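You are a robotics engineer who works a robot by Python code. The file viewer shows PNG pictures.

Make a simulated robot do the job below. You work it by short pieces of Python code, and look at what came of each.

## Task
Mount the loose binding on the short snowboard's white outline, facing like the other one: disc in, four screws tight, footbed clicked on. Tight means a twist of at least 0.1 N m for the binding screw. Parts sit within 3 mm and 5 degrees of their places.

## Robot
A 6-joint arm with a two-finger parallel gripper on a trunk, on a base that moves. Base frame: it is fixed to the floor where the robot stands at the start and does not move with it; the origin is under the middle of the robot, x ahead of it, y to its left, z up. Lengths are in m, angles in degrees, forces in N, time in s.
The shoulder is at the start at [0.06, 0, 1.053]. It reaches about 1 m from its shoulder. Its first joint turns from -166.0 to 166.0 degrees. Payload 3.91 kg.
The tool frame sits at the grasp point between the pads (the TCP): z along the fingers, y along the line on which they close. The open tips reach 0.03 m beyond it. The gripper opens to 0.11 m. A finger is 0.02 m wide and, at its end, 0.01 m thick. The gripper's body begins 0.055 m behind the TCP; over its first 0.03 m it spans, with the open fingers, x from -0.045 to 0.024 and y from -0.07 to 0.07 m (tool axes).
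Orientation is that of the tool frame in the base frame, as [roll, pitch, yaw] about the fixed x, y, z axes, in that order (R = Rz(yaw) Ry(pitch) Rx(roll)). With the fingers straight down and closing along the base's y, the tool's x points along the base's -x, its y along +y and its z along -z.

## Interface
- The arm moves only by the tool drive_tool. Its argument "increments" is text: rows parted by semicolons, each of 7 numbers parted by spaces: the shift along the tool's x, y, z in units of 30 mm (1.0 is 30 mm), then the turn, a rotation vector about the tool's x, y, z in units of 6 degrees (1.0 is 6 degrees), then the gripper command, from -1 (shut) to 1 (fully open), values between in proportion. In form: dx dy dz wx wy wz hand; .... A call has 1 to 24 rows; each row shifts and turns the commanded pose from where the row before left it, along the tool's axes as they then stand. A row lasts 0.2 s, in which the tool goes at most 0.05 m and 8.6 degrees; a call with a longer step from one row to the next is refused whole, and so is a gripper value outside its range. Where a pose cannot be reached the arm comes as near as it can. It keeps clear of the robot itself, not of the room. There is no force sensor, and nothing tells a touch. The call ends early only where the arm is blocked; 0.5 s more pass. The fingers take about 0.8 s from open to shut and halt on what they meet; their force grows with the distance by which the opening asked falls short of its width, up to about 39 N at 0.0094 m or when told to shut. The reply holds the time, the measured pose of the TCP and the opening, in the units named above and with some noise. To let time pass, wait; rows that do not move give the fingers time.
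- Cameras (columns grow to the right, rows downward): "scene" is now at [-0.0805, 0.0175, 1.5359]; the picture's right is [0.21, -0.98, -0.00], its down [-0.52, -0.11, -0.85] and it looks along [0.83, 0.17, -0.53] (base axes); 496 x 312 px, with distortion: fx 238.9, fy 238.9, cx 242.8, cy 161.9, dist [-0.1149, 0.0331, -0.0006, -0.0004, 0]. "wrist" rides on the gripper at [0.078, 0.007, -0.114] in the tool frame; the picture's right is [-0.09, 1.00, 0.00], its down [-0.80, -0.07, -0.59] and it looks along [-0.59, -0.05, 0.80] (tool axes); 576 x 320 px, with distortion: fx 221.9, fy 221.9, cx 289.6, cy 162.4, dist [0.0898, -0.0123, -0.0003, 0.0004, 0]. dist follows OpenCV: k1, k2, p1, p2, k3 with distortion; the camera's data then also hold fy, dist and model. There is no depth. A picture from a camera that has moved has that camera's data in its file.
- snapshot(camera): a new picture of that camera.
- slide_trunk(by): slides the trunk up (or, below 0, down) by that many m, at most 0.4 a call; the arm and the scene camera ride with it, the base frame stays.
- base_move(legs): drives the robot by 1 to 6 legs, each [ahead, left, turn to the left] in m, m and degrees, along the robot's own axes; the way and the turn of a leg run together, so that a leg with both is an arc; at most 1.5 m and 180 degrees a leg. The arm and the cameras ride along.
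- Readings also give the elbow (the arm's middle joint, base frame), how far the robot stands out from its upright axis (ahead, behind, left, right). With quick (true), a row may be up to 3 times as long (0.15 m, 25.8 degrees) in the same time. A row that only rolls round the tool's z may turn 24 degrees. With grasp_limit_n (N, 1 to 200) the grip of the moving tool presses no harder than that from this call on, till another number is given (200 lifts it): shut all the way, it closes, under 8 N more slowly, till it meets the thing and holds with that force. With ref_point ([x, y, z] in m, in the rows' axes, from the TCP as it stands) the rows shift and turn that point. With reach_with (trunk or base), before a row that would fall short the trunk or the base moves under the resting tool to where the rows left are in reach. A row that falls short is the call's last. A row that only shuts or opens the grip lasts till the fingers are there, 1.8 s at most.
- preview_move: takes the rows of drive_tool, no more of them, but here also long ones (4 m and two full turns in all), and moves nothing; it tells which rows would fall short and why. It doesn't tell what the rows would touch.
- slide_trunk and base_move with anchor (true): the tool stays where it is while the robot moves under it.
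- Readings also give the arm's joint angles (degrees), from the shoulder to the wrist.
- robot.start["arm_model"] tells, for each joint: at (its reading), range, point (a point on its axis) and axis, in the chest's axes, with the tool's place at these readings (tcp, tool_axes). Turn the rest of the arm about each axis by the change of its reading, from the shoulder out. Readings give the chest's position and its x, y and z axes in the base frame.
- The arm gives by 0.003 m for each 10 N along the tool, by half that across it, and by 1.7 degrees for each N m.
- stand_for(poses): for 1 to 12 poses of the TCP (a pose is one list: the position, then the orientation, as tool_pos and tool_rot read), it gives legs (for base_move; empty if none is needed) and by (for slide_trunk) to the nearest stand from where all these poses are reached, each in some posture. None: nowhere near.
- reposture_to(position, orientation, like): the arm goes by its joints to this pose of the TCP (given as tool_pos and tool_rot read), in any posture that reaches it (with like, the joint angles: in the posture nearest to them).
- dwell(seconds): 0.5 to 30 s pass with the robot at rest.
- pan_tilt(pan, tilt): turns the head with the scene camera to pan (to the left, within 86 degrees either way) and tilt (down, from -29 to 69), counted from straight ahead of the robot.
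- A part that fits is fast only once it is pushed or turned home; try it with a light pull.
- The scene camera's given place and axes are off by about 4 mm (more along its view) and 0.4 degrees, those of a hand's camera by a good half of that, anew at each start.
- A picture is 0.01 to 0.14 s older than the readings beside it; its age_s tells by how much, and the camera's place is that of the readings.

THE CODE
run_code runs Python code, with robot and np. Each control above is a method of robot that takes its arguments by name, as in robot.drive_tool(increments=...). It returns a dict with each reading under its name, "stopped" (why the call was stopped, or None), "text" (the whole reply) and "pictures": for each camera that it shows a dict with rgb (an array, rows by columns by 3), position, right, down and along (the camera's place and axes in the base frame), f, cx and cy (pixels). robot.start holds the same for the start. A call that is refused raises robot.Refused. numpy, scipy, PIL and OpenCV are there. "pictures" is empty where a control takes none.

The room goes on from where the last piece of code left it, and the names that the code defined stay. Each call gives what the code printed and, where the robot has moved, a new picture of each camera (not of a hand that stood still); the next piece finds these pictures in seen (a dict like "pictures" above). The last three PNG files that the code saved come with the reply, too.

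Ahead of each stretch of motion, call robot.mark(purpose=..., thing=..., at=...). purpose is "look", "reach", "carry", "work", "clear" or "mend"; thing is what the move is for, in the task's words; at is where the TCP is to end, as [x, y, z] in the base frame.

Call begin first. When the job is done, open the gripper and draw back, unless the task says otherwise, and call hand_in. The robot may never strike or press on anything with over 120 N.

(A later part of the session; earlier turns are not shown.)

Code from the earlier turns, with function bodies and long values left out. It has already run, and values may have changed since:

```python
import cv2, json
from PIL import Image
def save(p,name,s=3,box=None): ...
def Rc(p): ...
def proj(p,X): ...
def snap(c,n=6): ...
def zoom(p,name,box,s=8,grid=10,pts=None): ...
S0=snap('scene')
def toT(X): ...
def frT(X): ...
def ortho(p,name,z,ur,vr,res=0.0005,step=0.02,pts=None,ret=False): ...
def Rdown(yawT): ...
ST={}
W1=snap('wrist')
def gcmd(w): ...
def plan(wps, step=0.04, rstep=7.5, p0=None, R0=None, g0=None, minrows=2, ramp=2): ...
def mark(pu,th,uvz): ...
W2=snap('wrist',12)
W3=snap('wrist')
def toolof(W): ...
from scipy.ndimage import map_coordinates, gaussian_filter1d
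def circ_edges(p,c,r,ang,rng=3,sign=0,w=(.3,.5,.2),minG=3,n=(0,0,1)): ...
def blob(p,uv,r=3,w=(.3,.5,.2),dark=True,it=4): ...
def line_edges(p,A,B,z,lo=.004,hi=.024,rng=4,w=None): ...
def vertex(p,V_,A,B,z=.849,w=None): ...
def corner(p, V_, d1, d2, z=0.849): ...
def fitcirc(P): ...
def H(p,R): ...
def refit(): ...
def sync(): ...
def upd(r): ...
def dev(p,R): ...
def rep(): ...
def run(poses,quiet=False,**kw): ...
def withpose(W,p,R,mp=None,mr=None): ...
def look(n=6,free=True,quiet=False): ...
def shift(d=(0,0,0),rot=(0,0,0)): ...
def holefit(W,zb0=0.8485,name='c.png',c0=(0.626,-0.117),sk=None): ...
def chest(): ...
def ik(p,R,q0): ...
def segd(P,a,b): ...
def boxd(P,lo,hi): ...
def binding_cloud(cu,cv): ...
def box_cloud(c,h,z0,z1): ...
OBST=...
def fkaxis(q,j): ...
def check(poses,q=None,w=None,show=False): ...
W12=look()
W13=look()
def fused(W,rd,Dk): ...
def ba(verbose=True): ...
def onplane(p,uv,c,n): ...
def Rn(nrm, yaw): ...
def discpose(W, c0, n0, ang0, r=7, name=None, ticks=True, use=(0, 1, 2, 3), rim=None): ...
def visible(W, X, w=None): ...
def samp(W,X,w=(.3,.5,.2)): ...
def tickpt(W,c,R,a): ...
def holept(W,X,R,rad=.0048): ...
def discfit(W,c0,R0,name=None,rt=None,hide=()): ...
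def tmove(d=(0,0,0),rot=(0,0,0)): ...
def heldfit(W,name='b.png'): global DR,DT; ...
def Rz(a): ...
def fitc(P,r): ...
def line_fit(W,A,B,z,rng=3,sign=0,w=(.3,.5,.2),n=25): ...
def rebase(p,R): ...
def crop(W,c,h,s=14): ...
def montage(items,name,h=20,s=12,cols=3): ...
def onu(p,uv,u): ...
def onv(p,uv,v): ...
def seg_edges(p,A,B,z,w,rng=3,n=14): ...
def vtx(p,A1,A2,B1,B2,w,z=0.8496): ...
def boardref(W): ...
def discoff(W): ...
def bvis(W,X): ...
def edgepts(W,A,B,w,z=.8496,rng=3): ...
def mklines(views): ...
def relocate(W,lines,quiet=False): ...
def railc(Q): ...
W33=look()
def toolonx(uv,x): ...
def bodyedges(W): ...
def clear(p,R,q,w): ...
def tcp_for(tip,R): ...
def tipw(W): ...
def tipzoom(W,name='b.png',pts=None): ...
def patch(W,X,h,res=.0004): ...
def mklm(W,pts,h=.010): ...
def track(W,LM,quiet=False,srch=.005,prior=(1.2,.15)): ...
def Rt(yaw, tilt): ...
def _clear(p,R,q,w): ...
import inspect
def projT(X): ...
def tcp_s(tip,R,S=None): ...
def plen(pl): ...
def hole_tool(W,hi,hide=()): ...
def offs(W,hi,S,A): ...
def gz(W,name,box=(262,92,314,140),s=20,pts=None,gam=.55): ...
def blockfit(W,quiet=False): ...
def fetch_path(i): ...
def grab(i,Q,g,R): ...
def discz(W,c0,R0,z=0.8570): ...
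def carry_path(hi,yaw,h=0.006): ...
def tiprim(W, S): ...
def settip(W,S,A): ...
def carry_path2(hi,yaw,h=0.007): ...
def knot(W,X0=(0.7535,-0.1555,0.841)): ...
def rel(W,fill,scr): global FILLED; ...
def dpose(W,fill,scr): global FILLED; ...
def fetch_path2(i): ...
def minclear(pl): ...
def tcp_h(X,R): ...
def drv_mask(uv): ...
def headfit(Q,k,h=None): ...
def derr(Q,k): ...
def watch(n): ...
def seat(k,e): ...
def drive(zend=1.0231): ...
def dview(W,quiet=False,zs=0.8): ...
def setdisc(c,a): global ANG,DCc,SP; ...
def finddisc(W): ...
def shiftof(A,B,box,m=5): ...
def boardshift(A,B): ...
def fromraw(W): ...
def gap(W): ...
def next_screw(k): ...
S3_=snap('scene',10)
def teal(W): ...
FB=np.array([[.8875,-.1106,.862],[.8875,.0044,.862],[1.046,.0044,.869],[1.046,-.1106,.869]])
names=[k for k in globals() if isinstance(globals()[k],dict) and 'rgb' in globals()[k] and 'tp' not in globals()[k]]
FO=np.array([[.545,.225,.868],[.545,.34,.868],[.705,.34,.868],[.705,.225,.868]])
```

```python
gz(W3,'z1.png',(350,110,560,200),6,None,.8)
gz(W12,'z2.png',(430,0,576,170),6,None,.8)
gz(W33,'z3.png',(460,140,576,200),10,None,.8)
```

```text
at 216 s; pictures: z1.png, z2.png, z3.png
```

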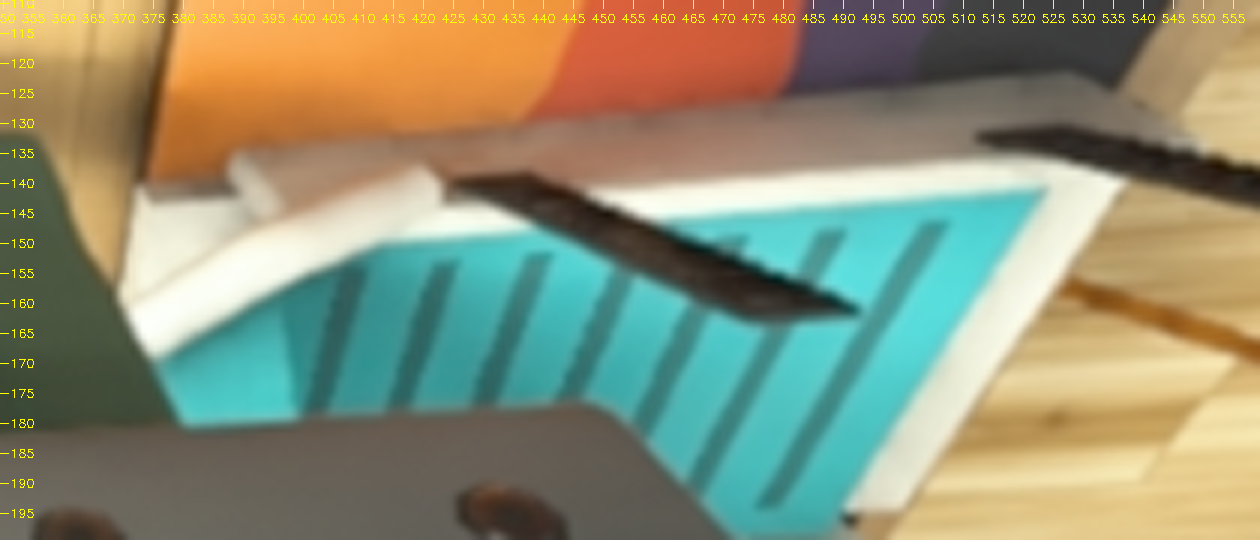

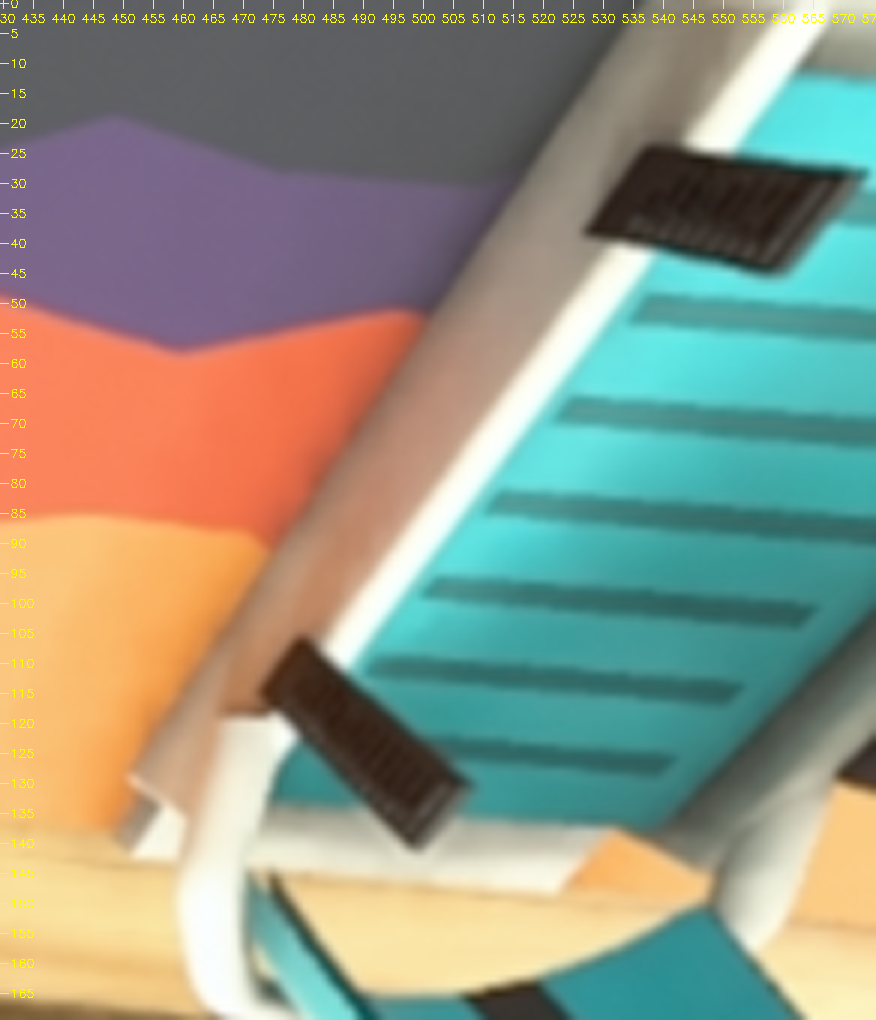

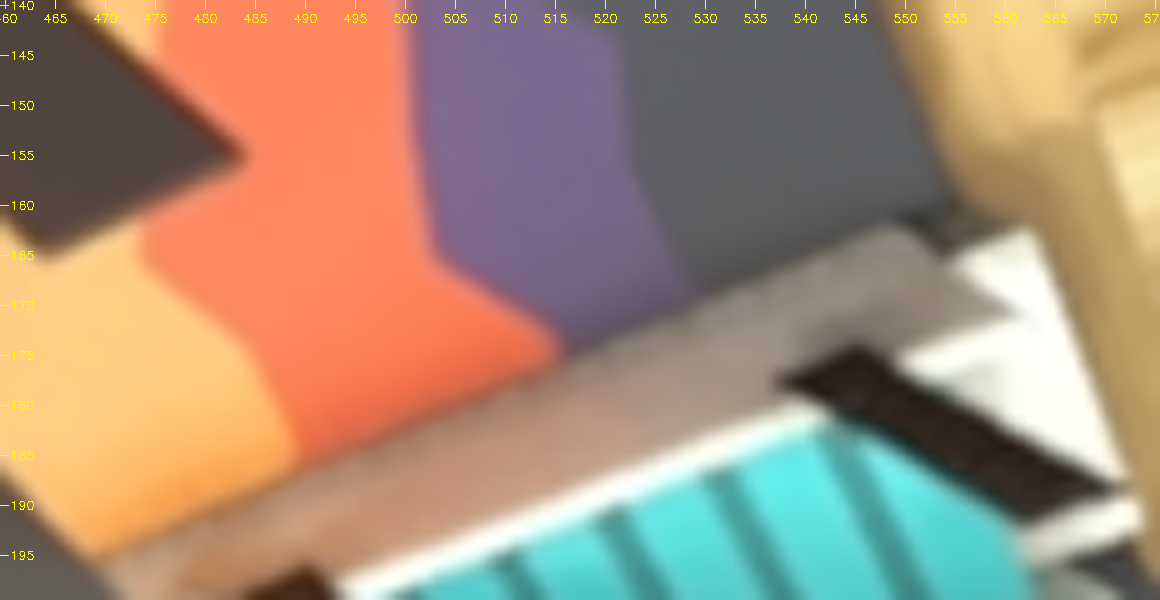

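```python
print(OBST.keys());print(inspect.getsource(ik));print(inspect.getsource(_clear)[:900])
ST['drv']=False
LK=np.array([0.962,-0.168,0.893]);RL=Rt(-90,38)
p1=plan([((0.878,-0.4076,1.10),None,None),((0.885,-0.385,1.13),Rdown(100),None),((0.915,-0.30,1.115),Rdown(150),gcmd(.1)),((0.94,-0.225,1.03),Rt(-150,8),None),((0.958,-0.185,0.95),Rt(-100,25),None),(LK,RL,None)],ramp=3,rstep=8)
check(p1,show=True)
```

```text
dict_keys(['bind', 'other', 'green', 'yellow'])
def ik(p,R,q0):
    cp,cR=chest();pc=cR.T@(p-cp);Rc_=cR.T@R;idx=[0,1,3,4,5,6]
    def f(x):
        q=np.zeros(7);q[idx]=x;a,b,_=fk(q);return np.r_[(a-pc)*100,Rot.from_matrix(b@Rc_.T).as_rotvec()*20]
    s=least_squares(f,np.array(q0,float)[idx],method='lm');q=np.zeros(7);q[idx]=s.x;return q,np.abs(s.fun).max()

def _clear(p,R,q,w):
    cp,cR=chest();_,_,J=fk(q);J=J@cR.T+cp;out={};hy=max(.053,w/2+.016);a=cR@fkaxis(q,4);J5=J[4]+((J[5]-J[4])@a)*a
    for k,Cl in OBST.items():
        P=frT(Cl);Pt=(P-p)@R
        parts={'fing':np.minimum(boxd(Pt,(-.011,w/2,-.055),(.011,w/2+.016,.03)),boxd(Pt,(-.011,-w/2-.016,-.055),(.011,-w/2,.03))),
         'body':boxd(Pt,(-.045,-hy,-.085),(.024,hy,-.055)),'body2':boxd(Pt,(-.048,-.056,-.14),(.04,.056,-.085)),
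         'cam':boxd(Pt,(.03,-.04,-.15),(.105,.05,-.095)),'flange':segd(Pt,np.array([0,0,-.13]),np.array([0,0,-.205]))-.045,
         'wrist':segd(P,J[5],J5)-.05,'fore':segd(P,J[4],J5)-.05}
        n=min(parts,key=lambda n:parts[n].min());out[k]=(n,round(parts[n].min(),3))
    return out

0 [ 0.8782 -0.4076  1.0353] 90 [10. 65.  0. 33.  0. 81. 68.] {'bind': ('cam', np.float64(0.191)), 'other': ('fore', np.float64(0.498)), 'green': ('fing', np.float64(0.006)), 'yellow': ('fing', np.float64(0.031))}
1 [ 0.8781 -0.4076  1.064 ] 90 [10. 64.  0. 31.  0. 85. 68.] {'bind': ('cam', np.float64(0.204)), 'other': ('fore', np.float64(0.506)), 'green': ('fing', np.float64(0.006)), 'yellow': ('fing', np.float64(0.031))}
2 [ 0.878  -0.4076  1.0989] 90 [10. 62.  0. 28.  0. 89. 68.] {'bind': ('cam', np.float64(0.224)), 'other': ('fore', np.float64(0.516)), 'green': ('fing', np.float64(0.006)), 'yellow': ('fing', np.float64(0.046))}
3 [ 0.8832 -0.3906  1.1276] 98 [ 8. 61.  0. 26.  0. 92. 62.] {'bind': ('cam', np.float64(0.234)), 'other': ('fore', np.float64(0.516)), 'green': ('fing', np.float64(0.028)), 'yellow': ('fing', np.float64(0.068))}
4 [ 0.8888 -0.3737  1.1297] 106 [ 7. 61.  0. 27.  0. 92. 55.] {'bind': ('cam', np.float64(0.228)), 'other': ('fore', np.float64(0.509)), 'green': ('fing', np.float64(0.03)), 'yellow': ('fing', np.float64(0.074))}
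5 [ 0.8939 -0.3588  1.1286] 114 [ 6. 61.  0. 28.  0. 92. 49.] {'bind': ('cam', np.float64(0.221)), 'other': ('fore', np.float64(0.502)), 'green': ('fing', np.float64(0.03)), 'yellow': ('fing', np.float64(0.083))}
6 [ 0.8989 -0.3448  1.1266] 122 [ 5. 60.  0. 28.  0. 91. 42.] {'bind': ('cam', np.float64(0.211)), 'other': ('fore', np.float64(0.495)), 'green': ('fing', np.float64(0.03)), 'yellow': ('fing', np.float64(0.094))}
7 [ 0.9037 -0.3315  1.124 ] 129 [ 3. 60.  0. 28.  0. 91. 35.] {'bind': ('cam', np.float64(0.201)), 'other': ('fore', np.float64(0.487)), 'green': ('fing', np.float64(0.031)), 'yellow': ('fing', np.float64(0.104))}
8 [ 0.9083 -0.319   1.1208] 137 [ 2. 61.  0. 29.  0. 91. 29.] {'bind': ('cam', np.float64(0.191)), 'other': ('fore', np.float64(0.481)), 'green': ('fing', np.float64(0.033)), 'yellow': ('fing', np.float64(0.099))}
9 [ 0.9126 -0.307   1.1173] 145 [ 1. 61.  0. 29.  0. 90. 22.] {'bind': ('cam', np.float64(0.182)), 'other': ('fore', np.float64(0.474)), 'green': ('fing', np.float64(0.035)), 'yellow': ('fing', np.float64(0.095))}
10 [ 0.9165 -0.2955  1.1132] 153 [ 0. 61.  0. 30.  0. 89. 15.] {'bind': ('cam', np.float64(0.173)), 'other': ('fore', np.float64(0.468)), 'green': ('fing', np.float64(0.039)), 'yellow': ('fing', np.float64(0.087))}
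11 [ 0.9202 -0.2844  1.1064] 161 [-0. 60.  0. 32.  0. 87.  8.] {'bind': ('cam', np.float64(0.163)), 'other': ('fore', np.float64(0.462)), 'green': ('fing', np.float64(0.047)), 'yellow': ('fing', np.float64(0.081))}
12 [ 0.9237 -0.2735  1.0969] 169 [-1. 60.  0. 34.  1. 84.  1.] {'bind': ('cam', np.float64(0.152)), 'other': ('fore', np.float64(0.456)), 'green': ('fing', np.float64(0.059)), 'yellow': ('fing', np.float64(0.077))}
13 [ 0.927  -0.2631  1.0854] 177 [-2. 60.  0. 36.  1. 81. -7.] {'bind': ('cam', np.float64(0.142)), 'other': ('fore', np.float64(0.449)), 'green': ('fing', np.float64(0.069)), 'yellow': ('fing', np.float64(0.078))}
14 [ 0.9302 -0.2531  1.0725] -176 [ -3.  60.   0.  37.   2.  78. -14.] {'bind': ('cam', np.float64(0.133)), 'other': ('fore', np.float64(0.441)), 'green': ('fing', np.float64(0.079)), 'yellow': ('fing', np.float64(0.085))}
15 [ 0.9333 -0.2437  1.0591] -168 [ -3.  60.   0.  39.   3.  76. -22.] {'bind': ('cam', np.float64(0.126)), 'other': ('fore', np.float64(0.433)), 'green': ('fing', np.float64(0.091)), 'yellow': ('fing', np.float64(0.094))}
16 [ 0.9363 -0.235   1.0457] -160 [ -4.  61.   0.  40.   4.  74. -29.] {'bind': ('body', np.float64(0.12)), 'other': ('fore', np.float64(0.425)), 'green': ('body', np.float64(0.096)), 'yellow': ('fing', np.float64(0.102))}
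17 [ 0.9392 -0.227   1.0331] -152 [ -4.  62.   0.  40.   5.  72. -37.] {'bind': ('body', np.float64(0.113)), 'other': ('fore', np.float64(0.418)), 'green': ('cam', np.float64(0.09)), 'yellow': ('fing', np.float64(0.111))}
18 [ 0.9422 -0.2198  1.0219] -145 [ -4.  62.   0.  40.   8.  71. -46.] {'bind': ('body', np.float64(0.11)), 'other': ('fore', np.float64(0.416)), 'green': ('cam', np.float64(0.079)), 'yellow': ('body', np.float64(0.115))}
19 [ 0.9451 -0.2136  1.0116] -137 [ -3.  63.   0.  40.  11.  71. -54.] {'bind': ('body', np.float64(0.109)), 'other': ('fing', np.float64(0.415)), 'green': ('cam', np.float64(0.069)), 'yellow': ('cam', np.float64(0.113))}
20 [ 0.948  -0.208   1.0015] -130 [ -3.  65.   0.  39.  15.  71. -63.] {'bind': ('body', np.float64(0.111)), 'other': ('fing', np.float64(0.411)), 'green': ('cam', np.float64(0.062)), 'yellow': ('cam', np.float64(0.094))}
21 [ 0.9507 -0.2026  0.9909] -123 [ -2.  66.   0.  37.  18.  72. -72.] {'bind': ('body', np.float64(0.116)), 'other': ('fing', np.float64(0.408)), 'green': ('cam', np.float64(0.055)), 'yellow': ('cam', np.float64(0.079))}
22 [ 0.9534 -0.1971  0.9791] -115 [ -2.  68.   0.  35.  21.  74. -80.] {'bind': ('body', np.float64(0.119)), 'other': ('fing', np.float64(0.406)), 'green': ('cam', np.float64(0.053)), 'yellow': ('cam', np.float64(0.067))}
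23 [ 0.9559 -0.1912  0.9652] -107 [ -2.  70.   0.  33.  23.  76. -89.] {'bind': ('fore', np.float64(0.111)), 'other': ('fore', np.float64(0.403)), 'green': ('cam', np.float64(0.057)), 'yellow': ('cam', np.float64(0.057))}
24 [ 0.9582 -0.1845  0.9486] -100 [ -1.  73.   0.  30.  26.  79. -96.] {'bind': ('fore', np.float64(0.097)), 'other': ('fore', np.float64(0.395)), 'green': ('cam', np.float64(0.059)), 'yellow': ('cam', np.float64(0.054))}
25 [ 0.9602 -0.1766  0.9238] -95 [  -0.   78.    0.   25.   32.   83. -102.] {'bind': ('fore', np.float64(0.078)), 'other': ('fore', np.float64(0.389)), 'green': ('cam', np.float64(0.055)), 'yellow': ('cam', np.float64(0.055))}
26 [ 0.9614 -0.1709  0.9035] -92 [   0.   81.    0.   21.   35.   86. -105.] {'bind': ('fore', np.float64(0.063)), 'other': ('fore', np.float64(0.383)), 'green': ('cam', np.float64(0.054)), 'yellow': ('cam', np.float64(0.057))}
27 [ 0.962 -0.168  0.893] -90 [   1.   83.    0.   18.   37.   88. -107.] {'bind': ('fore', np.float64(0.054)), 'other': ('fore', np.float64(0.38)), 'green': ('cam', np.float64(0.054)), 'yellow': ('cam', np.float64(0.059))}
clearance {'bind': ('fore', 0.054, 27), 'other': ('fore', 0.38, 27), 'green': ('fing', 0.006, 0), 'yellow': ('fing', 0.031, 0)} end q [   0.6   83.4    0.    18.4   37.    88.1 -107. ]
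at 216 s; pictures: none, as the robot has not moved
```

```python
LK=np.array([0.955,-0.168,0.895]);RL=Rt(-90,37)
pa=plan([((0.8784,-0.4076,1.105),None,None)],step=0.03)
pb=plan([((0.885,-0.385,1.13),Rdown(100),None),((0.915,-0.30,1.115),Rdown(150),gcmd(.1)),((0.938,-0.225,1.03),Rt(-150,8),None),((0.952,-0.185,0.95),Rt(-100,25),None),(LK,RL,None)],ramp=2,rstep=8,p0=pa[-1][0])
check(pa+pb)
run(pa,quiet=True)
mark('reach','footbed',(0.965,-0.125,0.884))
run(pb)
W101=look()
save(W101,'w.png',2)
gz(W101,'z1.png',(190,110,400,195),6,proj(W101,frT(FB)),.6)
```

```text
clearance {'bind': ('fore', 0.059, 28), 'other': ('fore', 0.381, 28), 'green': ('fing', 0.006, 0), 'yellow': ('fing', 0.031, 0)} end q [   0.4   81.7    0.    21.7   36.1   86.4 -107.8]
t 224.5 cmd [ 0.955 -0.168  0.895] yaw -90.0 read-cmd [ 0.7 -1.2 -1. ] [ 0.3  -0.08 -0.16] open 0.0999 q [0.5, 81.4, 0.0, 22.3, 36.4, 86.1, -108.1] stopped None
  cam-cmd [ 0.4 -0.9 -1.8] [ 0.4  -0.08 -0.15] fused [ 0.9554 -0.1687  0.8941]
at 224 s; pictures: scene, wrist, w.png, z1.png
```

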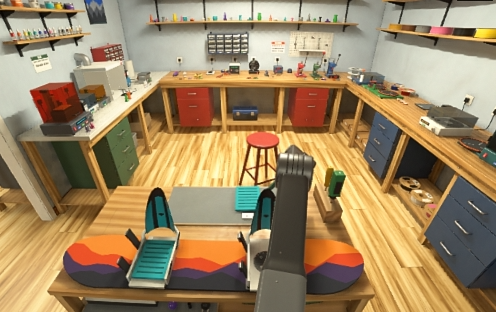

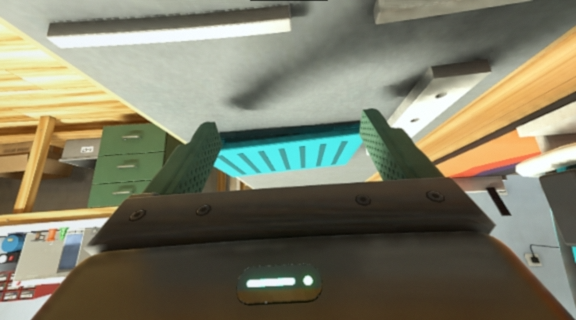

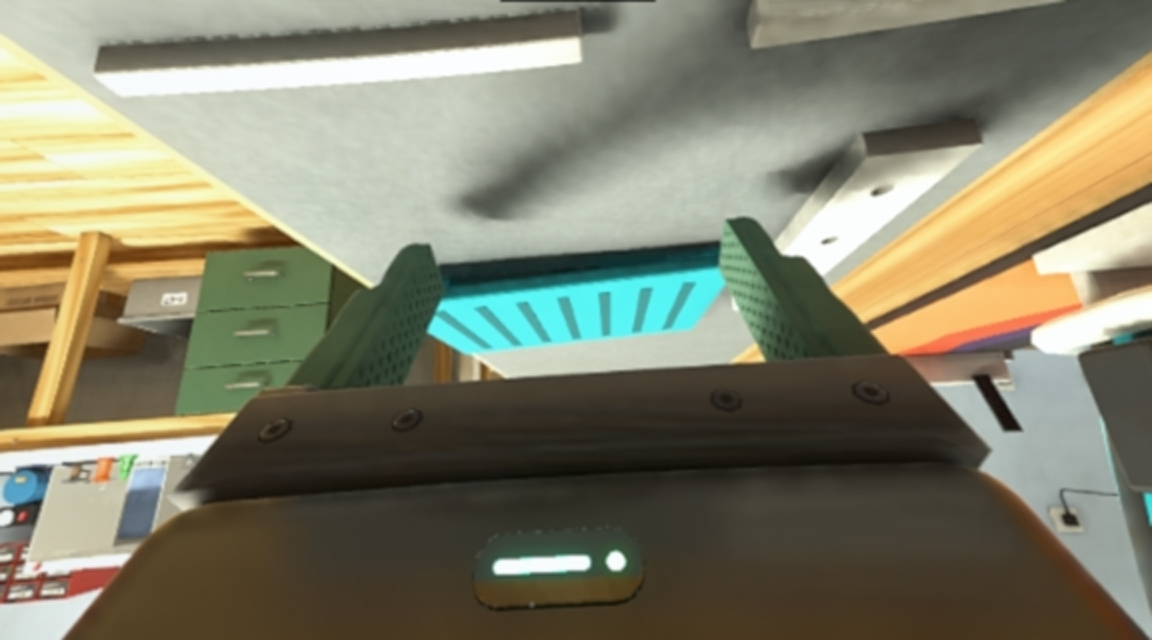

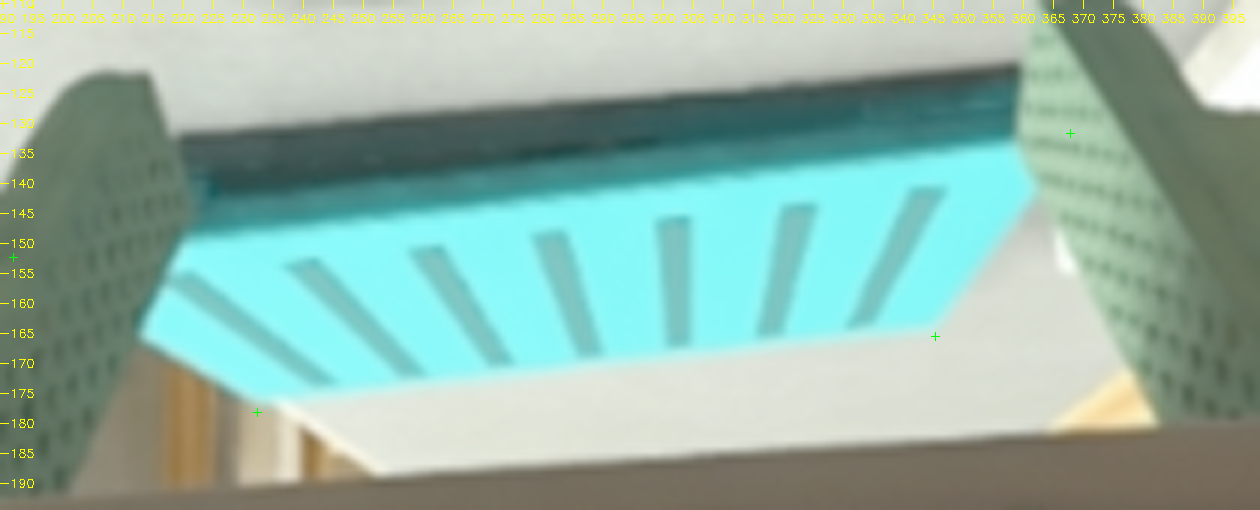

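```python
def sidev(W,name,v,ur,zr,res=.00015,gam=.5,gain=1.0):
    us=np.arange(ur[0],ur[1],res);zs=np.arange(zr[1],zr[0],-res);zz,uu=np.meshgrid(zs,us,indexing='ij')
    q=proj(W,frT(np.c_[uu.ravel(),np.full(uu.size,v),zz.ravel()]))
    im=cv2.remap(W['rgb'],q[:,0].reshape(uu.shape).astype(np.float32),q[:,1].reshape(uu.shape).astype(np.float32),cv2.INTER_CUBIC)
    im=(255*np.clip(gain*im/255.,0,1)**gam).astype(np.uint8)
    for u in np.arange(np.ceil(ur[0]/.01)*.01,ur[1],.01):
        X=int((u-ur[0])/res);cv2.line(im,(X,0),(X,8),(255,0,0),1);cv2.putText(im,'%.2f'%u,(X-15,22),0,.4,(255,0,0),1)
    for z in np.arange(np.ceil(zr[0]/.005)*.005,zr[1],.005):
        Y=int((zr[1]-z)/res);cv2.line(im,(0,Y),(8,Y),(255,0,0),1);cv2.putText(im,'%.3f'%z,(10,Y+4),0,.4,(255,0,0),1)
    if name: Image.fromarray(im).save(name)
    return im
W101b=look(24)
a=sidev(W101b,None,-0.1106,(0.87,1.06),(0.84,0.885),gam=.7,gain=3);b=sidev(W13,None,-0.115,(0.87,1.06),(0.84,0.885),gam=.7,gain=2)
Image.fromarray(np.vstack([a,b])).save('o.png')
```

```text
cam-cmd [ 0.4 -0.9 -1.8] [ 0.4  -0.08 -0.15] fused [ 0.9554 -0.1687  0.8941]
at 224 s; pictures: o.png
```

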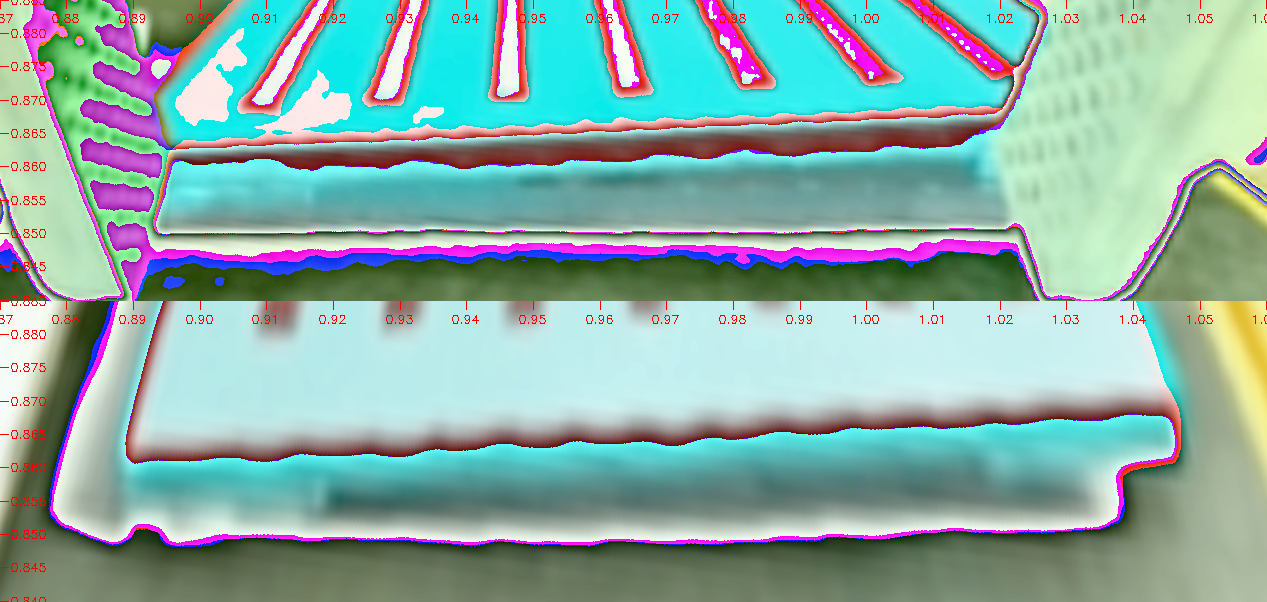

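```python
def sidev(W,name,v,ur,zr,res=.00015,gam=.5,gain=1.0):
    us=np.arange(ur[0],ur[1],res);zs=np.arange(zr[1],zr[0],-res);zz,uu=np.meshgrid(zs,us,indexing='ij')
    q=proj(W,frT(np.c_[uu.ravel(),np.full(uu.size,v),zz.ravel()]))
    im=cv2.remap(W['rgb'].astype(np.float32),q[:,0].reshape(uu.shape).astype(np.float32),q[:,1].reshape(uu.shape).astype(np.float32),cv2.INTER_CUBIC)
    im=(255*np.clip(gain*im/255.,0,1)**gam).astype(np.uint8)
    for u in np.arange(np.ceil(ur[0]/.01)*.01,ur[1],.01):
        X=int((u-ur[0])/res);cv2.line(im,(X,0),(X,8),(255,0,0),1);cv2.putText(im,'%.2f'%u,(X-15,22),0,.4,(255,0,0),1)
    for z in np.arange(np.ceil(zr[0]/.005)*.005,zr[1],.005):
        Y=int((zr[1]-z)/res);cv2.line(im,(0,Y),(8,Y),(255,0,0),1);cv2.putText(im,'%.3f'%z,(10,Y+4),0,.4,(255,0,0),1)
    if name: Image.fromarray(im).save(name)
    return im
a=sidev(W101b,None,-0.1106,(0.87,1.06),(0.84,0.885),gam=.9,gain=3.5);b=sidev(W13,None,-0.115,(0.87,1.06),(0.84,0.885),gam=.9,gain=2)
Image.fromarray(np.vstack([a,b])).save('o.png')
```

```text
at 224 s; pictures: o.png
```

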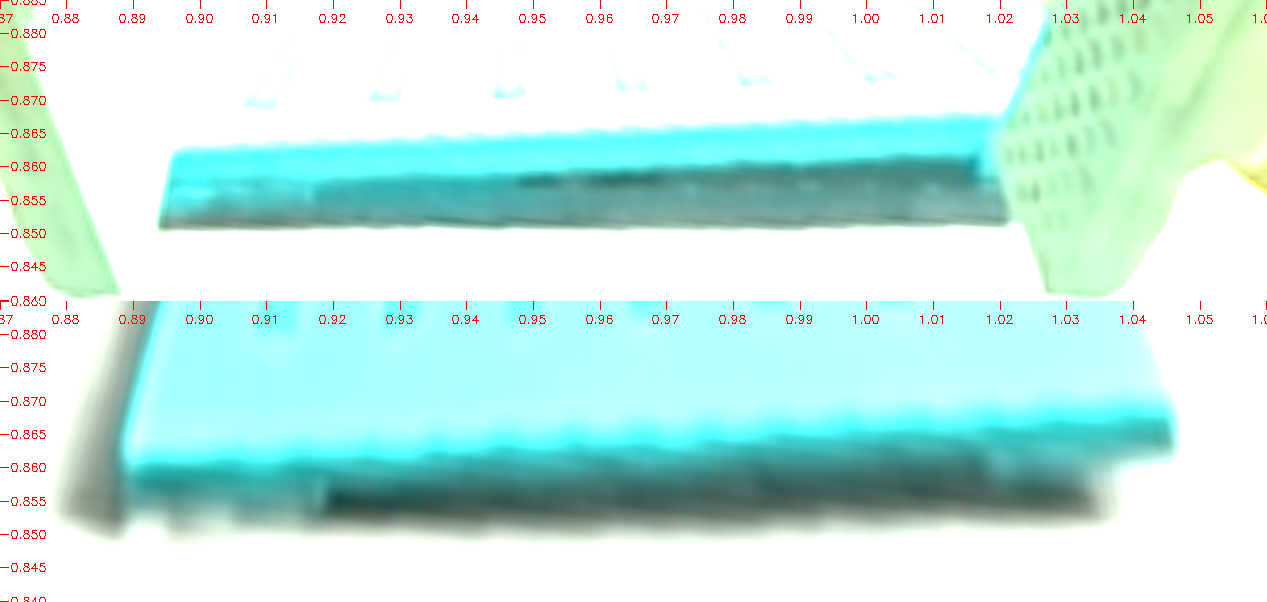

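```python
ims=[]
for k in ['W13','W18','W33','W68','W39','W101']:
    im=ortho(globals()[k],None,0.856,(0.80,1.09),(-0.33,-0.03),0.0007,0.04).copy();cv2.putText(im,k,(340,400),0,.6,(255,0,0),2);ims.append(im)
Image.fromarray(np.vstack([np.hstack(ims[:3]),np.hstack(ims[3:])])).save('o.png')
Q=dict(W101b);Q['rgb']=(255*np.clip(W101b['rgb'].astype(float)*3.2/255,0,1)).astype(np.uint8);zoom(Q,'z1.png',(212,112,368,155),8,10)
zoom(S0,'s.png',(170,130,330,200),8,10)
```

```text
at 224 s; pictures: o.png, z1.png, s.png
```

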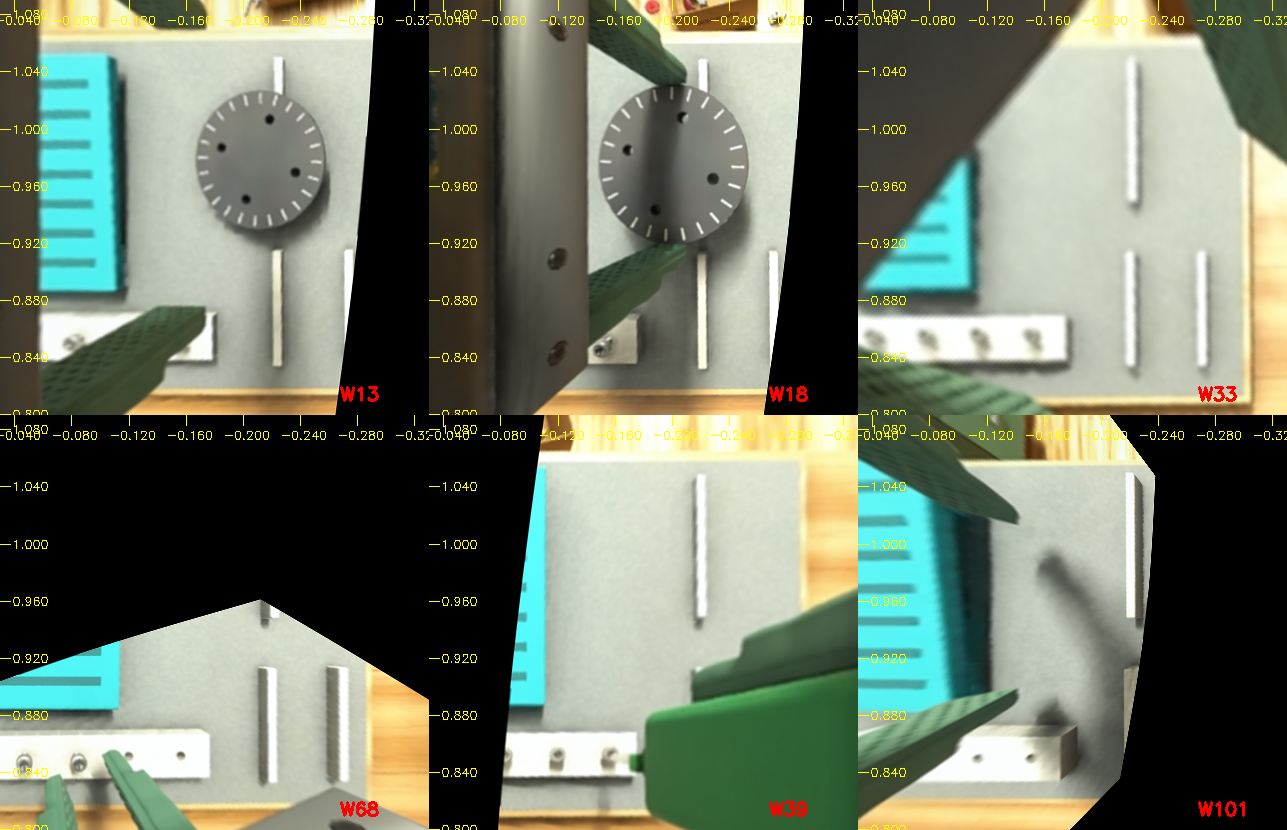

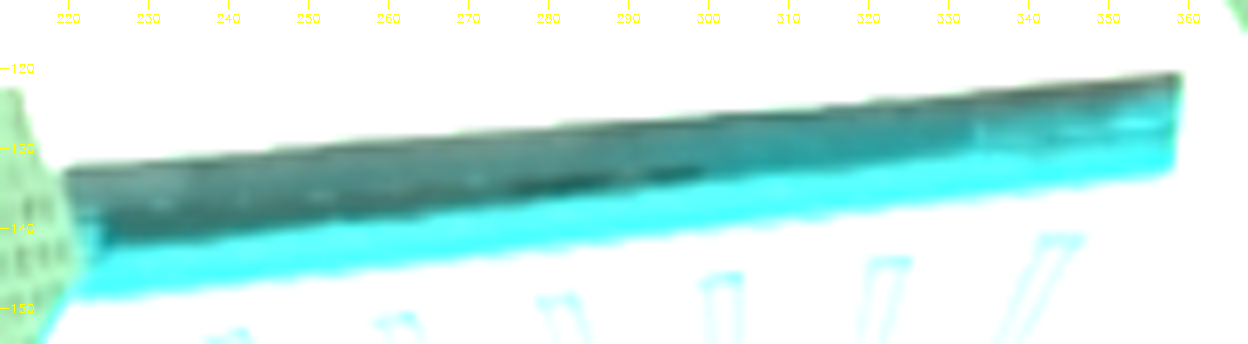

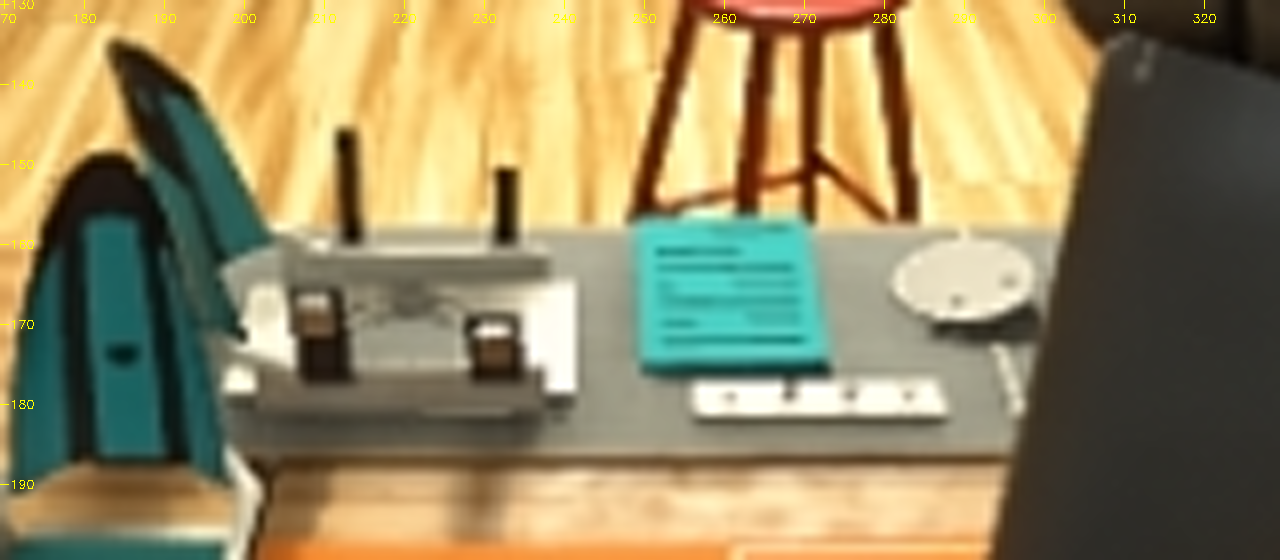

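```python
print(robot.start['arm_model'])
# body and finger outline in the tool frame
print('body',toolonx(np.array([[122,198.5],[453,177.5],[85,250],[494,229]]),0.024))
gz(W101,'z1.png',(340,95,460,190),9,None,.8)
a=sidev(W101b,None,-0.2215,(0.90,1.07),(0.842,0.866),gam=.9,gain=1);b=sidev(W101b,None,-0.175,(0.80,0.97),(0.842,0.866),gam=.9,gain=1)
Image.fromarray(np.vstack([a[:,:1130],b[:,:1130]])).save('o.png')
ims=[]
for k in ['W50','W68','W75','W39']:
    W=globals()[k];W=blockfit(W,True) if k!='W39' else W
    im=ortho(W,None,0.851,(0.78,0.85),(-0.14,0.16) if k!='W39' else (-0.33,-0.03),0.0003,0.01).copy();ims.append(im[:230,:1000])
Image.fromarray(np.vstack(ims)).save('o2.png')
```

```text
{'at': [28.21, 20.02, 0.0, 81.42, -0.01, 78.56, -28.21], 'range': [[-164.0, 164.0], [-84.0, 118.0], [0.0, 0.0], [2.0, 152.0], [-164.0, 164.0], [-115.0, 115.0], [-172.0, 172.0]], 'point': [[0.0595, 0.0006, -0.1798], [0.0594, 0.0007, 0.0002], [0.0982, -0.0201, 0.1214], [0.1474, -0.0464, 0.4214], [0.2383, -0.0951, 0.3496], [0.419, -0.2659, 0.3013], [0.419, -0.266, 0.2313]], 'axis': [[0.0006, -0.0007, -1.0], [0.4727, 0.8812, -0.0003], [0.0, 0.0, 0.0], [0.4727, 0.8812, -0.0003], [0.8639, -0.4634, -0.1974], [0.4726, 0.8813, -0.0004], [0.0006, -0.0008, -1.0]], 'slides': [False, False, False, False, False, False, False], 'tcp': [0.4191, -0.2661, 0.0963], 'tool_axes': [[-1.0, 0.0, -0.0006], [0.0, 1.0, -0.0008], [0.0006, -0.0008, -1.0]]}
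body [[ 0.024  -0.0539 -0.0581]
 [ 0.024   0.0544 -0.0586]
 [ 0.024  -0.0518 -0.077 ]
 [ 0.024   0.0528 -0.0775]]
at 224 s; pictures: z1.png, o.png, o2.png
```

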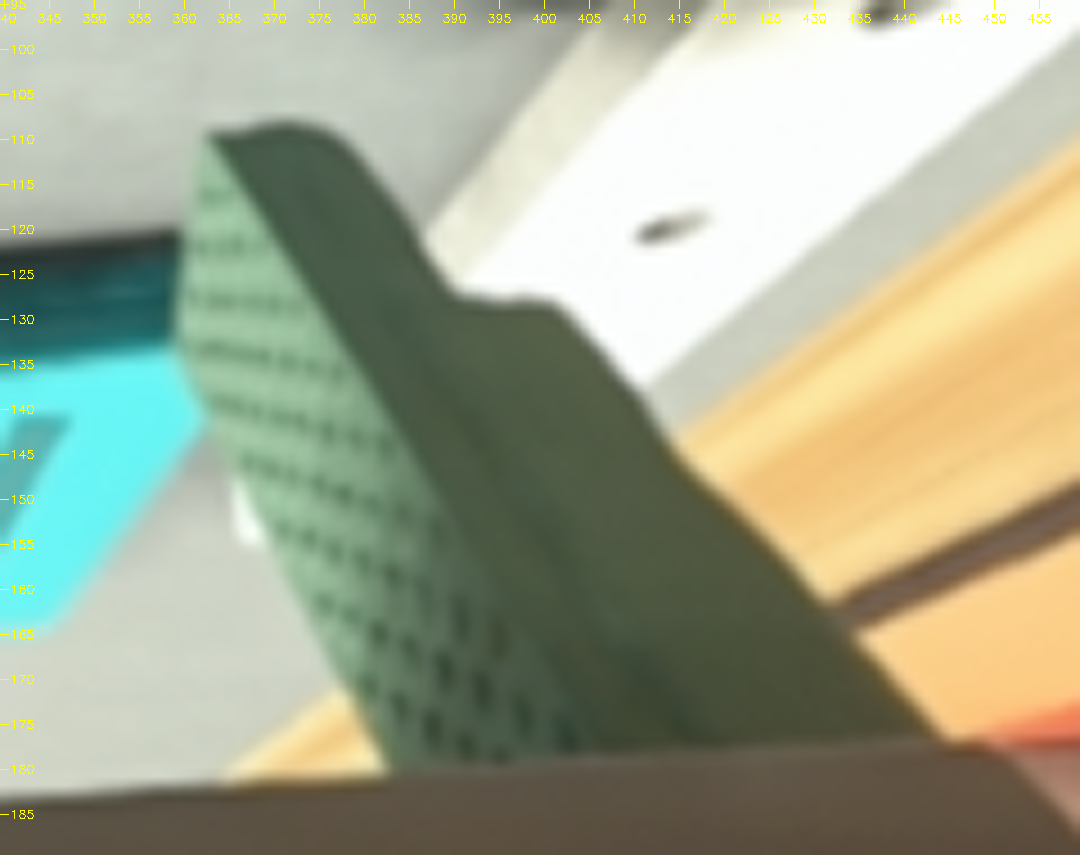

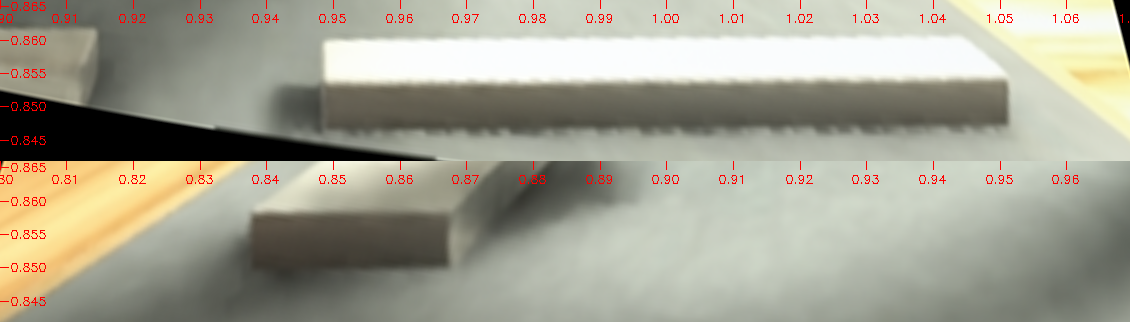

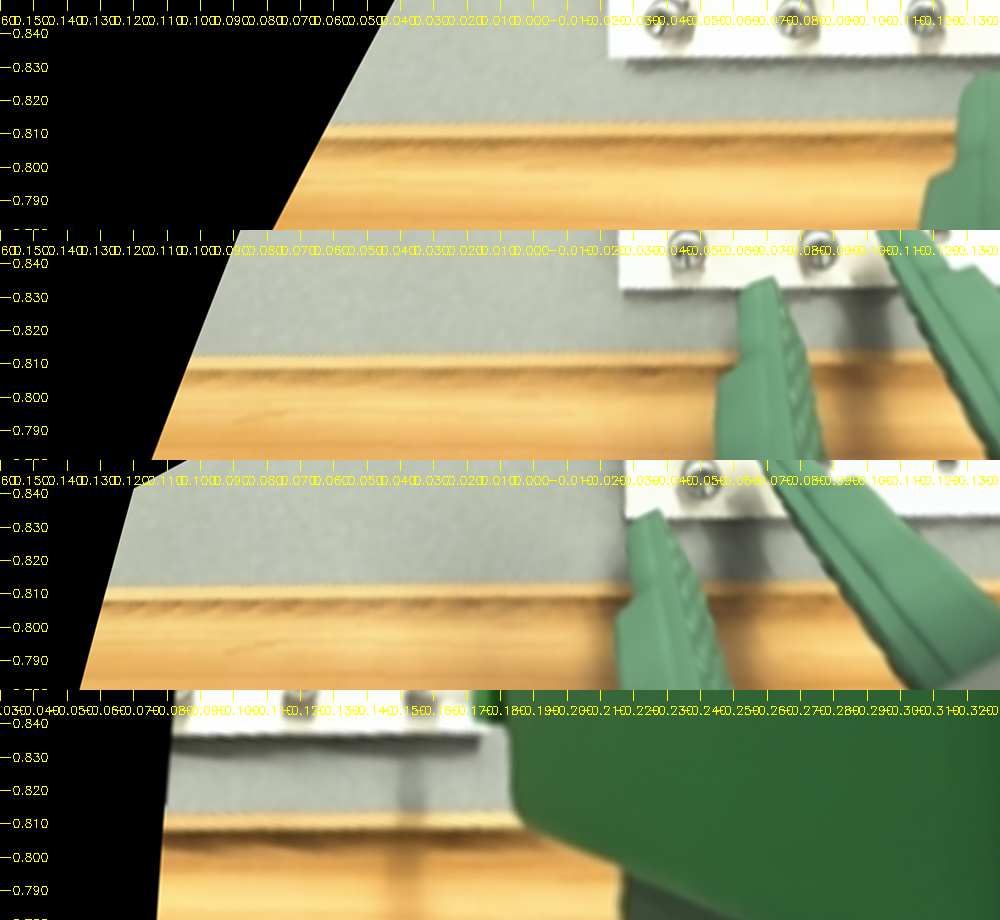

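```python
import matplotlib
```

```text
Traceback (most recent call last):
  File "code178", line 1, in <module>
    import matplotlib
ModuleNotFoundError: No module named 'matplotlib'
at 224 s; pictures: none, as the robot has not moved
```

```python
def prof(W,pts):
    q=proj(W,frT(pts.reshape(-1,3)));return np.stack([map_coordinates(W['rgb'][...,c].astype(float),[q[:,1],q[:,0]],order=3) for c in range(3)],1).reshape(pts.shape[:-1]+(3,))
zs=np.arange(0.848,0.8705,0.0005)
cols=[]
for u0,u1 in [(0.897,0.903),(0.908,0.915),(0.955,0.962),(0.998,1.005),(1.0175,1.0195)]:
    P=np.array([[[u,-0.1106,z] for u in np.linspace(u0,u1,8)] for z in zs]);cols.append(prof(W101b,P).mean(1))
for i,z in enumerate(zs): print('%.4f'%z,' | '.join('%3d %3d'%(c[i,0],c[i,1]) for c in cols))
def frontv(W,u,vr,zr,res=.00015):
    vs=np.arange(vr[1],vr[0],-res);zs=np.arange(zr[1],zr[0],-res);zz,vv=np.meshgrid(zs,vs,indexing='ij')
    q=proj(W,frT(np.c_[np.full(vv.size,u),vv.ravel(),zz.ravel()]))
    im=np.clip(cv2.remap(W['rgb'].astype(np.float32),q[:,0].reshape(vv.shape).astype(np.float32),q[:,1].reshape(vv.shape).astype(np.float32),cv2.INTER_CUBIC),0,255).astype(np.uint8)
    for z in np.arange(np.ceil(zr[0]/.005)*.005,zr[1],.005):
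        Y=int((zr[1]-z)/res);cv2.line(im,(0,Y),(8,Y),(255,0,0),1);cv2.putText(im,'%.3f'%z,(10,Y+4),0,.4,(255,0,0),1)
    return im
ims=[frontv(globals()[k],0.8085,vr,(0.83,0.862))[:210,:1000] for k,vr in [('W85',(-0.33,-0.18)),('W89',(-0.12,0.03)),('W95',(-0.12,0.03)),('W66',(-0.14,0.01)),('W12',(-0.05,0.10))]]
Image.fromarray(np.vstack(ims)).save('o.png')
```

```text
0.8480 159 165 | 158 165 | 164 173 | 156 167 | 165 176
0.8485 151 158 | 151 158 | 159 168 | 151 162 | 163 173
0.8490 137 143 | 137 144 | 147 155 | 144 154 | 156 166
0.8495 115 120 | 115 121 | 124 132 | 131 141 | 141 150
0.8500  86  92 |  87  93 |  93 102 | 110 120 | 117 127
0.8505  60  66 |  60  67 |  64  73 |  84  95 |  87  97
0.8510  41  48 |  40  48 |  42  52 |  60  70 |  60  70
0.8515  32  41 |  29  39 |  31  43 |  42  53 |  42  54
0.8520  29  41 |  27  39 |  28  41 |  33  45 |  35  48
0.8525  28  45 |  27  41 |  28  42 |  30  43 |  34  48
0.8530  27  48 |  26  44 |  27  43 |  30  44 |  35  50
0.8535  25  52 |  24  47 |  26  44 |  30  45 |  35  51
0.8540  23  56 |  23  50 |  25  44 |  29  45 |  34  51
0.8545  22  60 |  22  52 |  24  44 |  28  45 |  32  50
0.8550  21  63 |  21  55 |  23  44 |  27  44 |  30  49
0.8555  23  68 |  20  57 |  23  44 |  26  43 |  29  50
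0.8560  26  73 |  20  60 |  23  44 |  25  43 |  29  52
0.8565  25  74 |  21  62 |  23  42 |  24  42 |  31  56
0.8570  21  71 |  20  63 |  21  40 |  23  41 |  30  58
0.8575  18  68 |  19  64 |  17  37 |  22  40 |  26  57
0.8580  19  70 |  20  66 |  15  37 |  21  38 |  24  57
0.8585  21  73 |  22  70 |  15  41 |  19  37 |  26  62
0.8590  23  76 |  24  74 |  16  49 |  18  37 |  30  68
0.8595  23  79 |  25  78 |  20  59 |  16  38 |  32  71
0.8600  22  82 |  26  81 |  24  69 |  15  41 |  32  72
0.8605  21  85 |  25  84 |  27  79 |  15  46 |  33  73
0.8610  20  92 |  24  87 |  29  86 |  17  54 |  34  74
0.8615  22 104 |  22  93 |  30  90 |  21  64 |  36  76
0.8620  30 124 |  24 104 |  29  93 |  26  74 |  38  77
0.8625  43 151 |  32 124 |  27  95 |  29  83 |  37  76
0.8630  59 182 |  44 150 |  25  98 |  31  89 |  37  75
0.8635  75 211 |  58 179 |  24 104 |  31  93 |  37  77
0.8640  85 232 |  71 205 |  26 114 |  29  95 |  38  80
0.8645  88 242 |  80 225 |  32 133 |  27  97 |  39  82
0.8650  88 246 |  85 238 |  44 157 |  25  99 |  37  84
0.8655  87 247 |  85 243 |  58 185 |  23 103 |  34  86
0.8660  86 247 |  84 244 |  72 211 |  25 114 |  32  90
0.8665  86 246 |  84 244 |  82 230 |  34 135 |  32 100
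0.8670  85 246 |  85 245 |  86 241 |  48 162 |  37 118
0.8675  85 246 |  87 243 |  87 245 |  63 189 |  48 142
0.8680  85 246 |  85 236 |  87 246 |  75 212 |  60 169
0.8685  84 245 |  79 223 |  86 246 |  85 231 |  72 195
0.8690  84 245 |  74 211 |  86 246 |  91 242 |  84 218
0.8695  84 245 |  74 204 |  87 246 |  93 247 |  93 235
0.8700  84 245 |  75 200 |  87 246 |  92 247 |  97 244
0.8705  84 245 |  78 198 |  87 245 |  93 247 |  98 247
at 224 s; pictures: o.png
```

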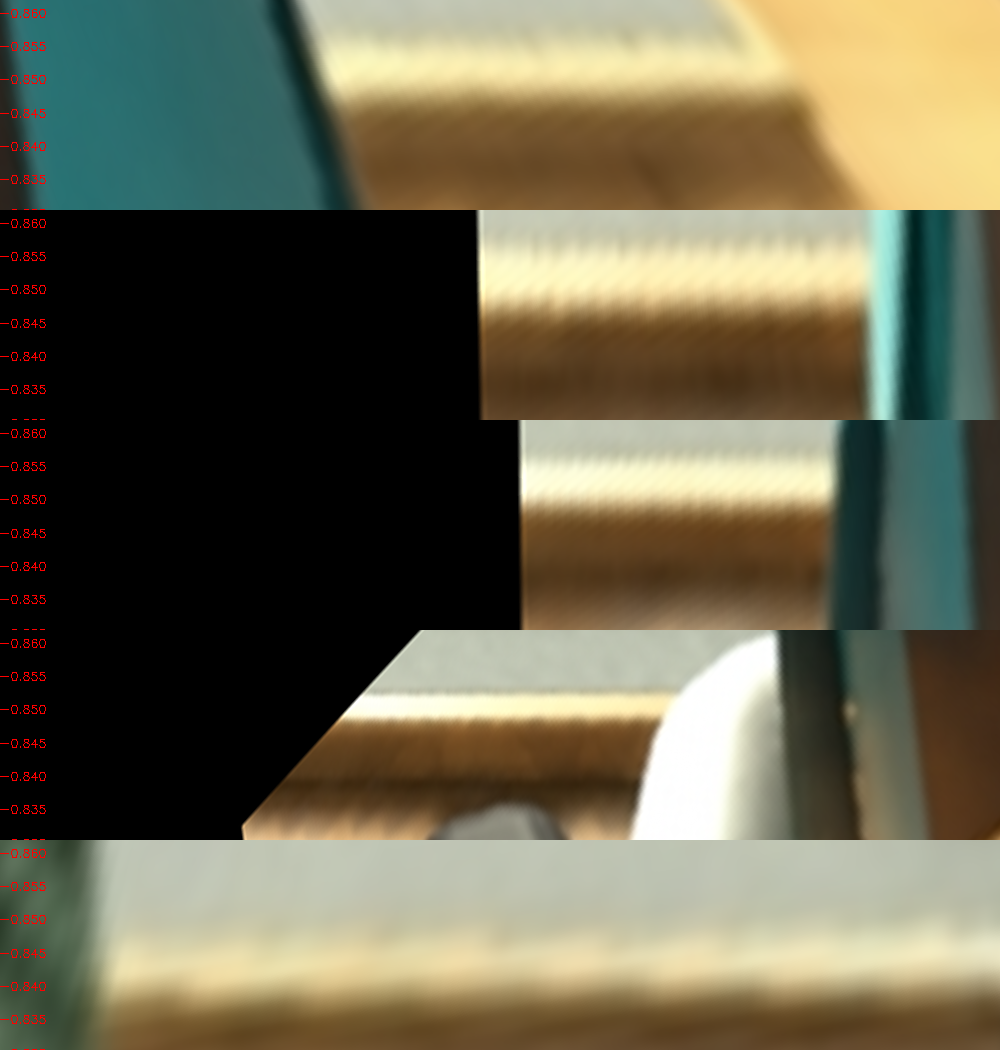

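```python
uv=np.array([[362.5,109.5],[367,109],[372,108],[376,109.3],[380,112.5],[386,121],[390,127],[395,128],[400,127.7],[403,129.5],[410,138],[414,144],[425,155],[435,166],[444,176.5],[406,177]])
P=toolonx(uv,0.010);print(np.c_[(P[:,1]-W101['open']/2)*1e3,P[:,2]*1e3].round(1))
B=OBST['bind'];print(B.shape,B.min(0),B.max(0));print(OBST['other'].min(0),OBST['other'].max(0))
S4_=snap('scene',10)
im=np.hstack([ortho(S4_,None,z,(0.48,0.80),(0.17,0.40),0.0005,0.02) for z in (0.859,0.871)]+[ortho(W12,None,0.871,(0.48,0.80),(0.17,0.40),0.0005,0.02)]);Image.fromarray(im).save('o.png')
```

```text
[[  0.9  27.6]
 [  3.8  27.7]
 [  7.2  28.5]
 [  9.   26. ]
 [  9.9  20.7]
 [  9.6   8.7]
 [  9.3   1.2]
 [ 11.4  -0.4]
 [ 14.   -0.6]
 [ 14.7  -2.8]
 [ 14.5 -12. ]
 [ 14.  -17.7]
 [ 14.5 -27.4]
 [ 14.6 -35.7]
 [ 14.5 -42.7]
 [  0.6 -41.6]]
(506, 3) [ 0.5415 -0.2125  0.875 ] [ 0.7875 -0.0105  1.066 ]
[0.537 0.186 0.875] [0.79  0.388 1.066]
at 224 s; pictures: o.png
```

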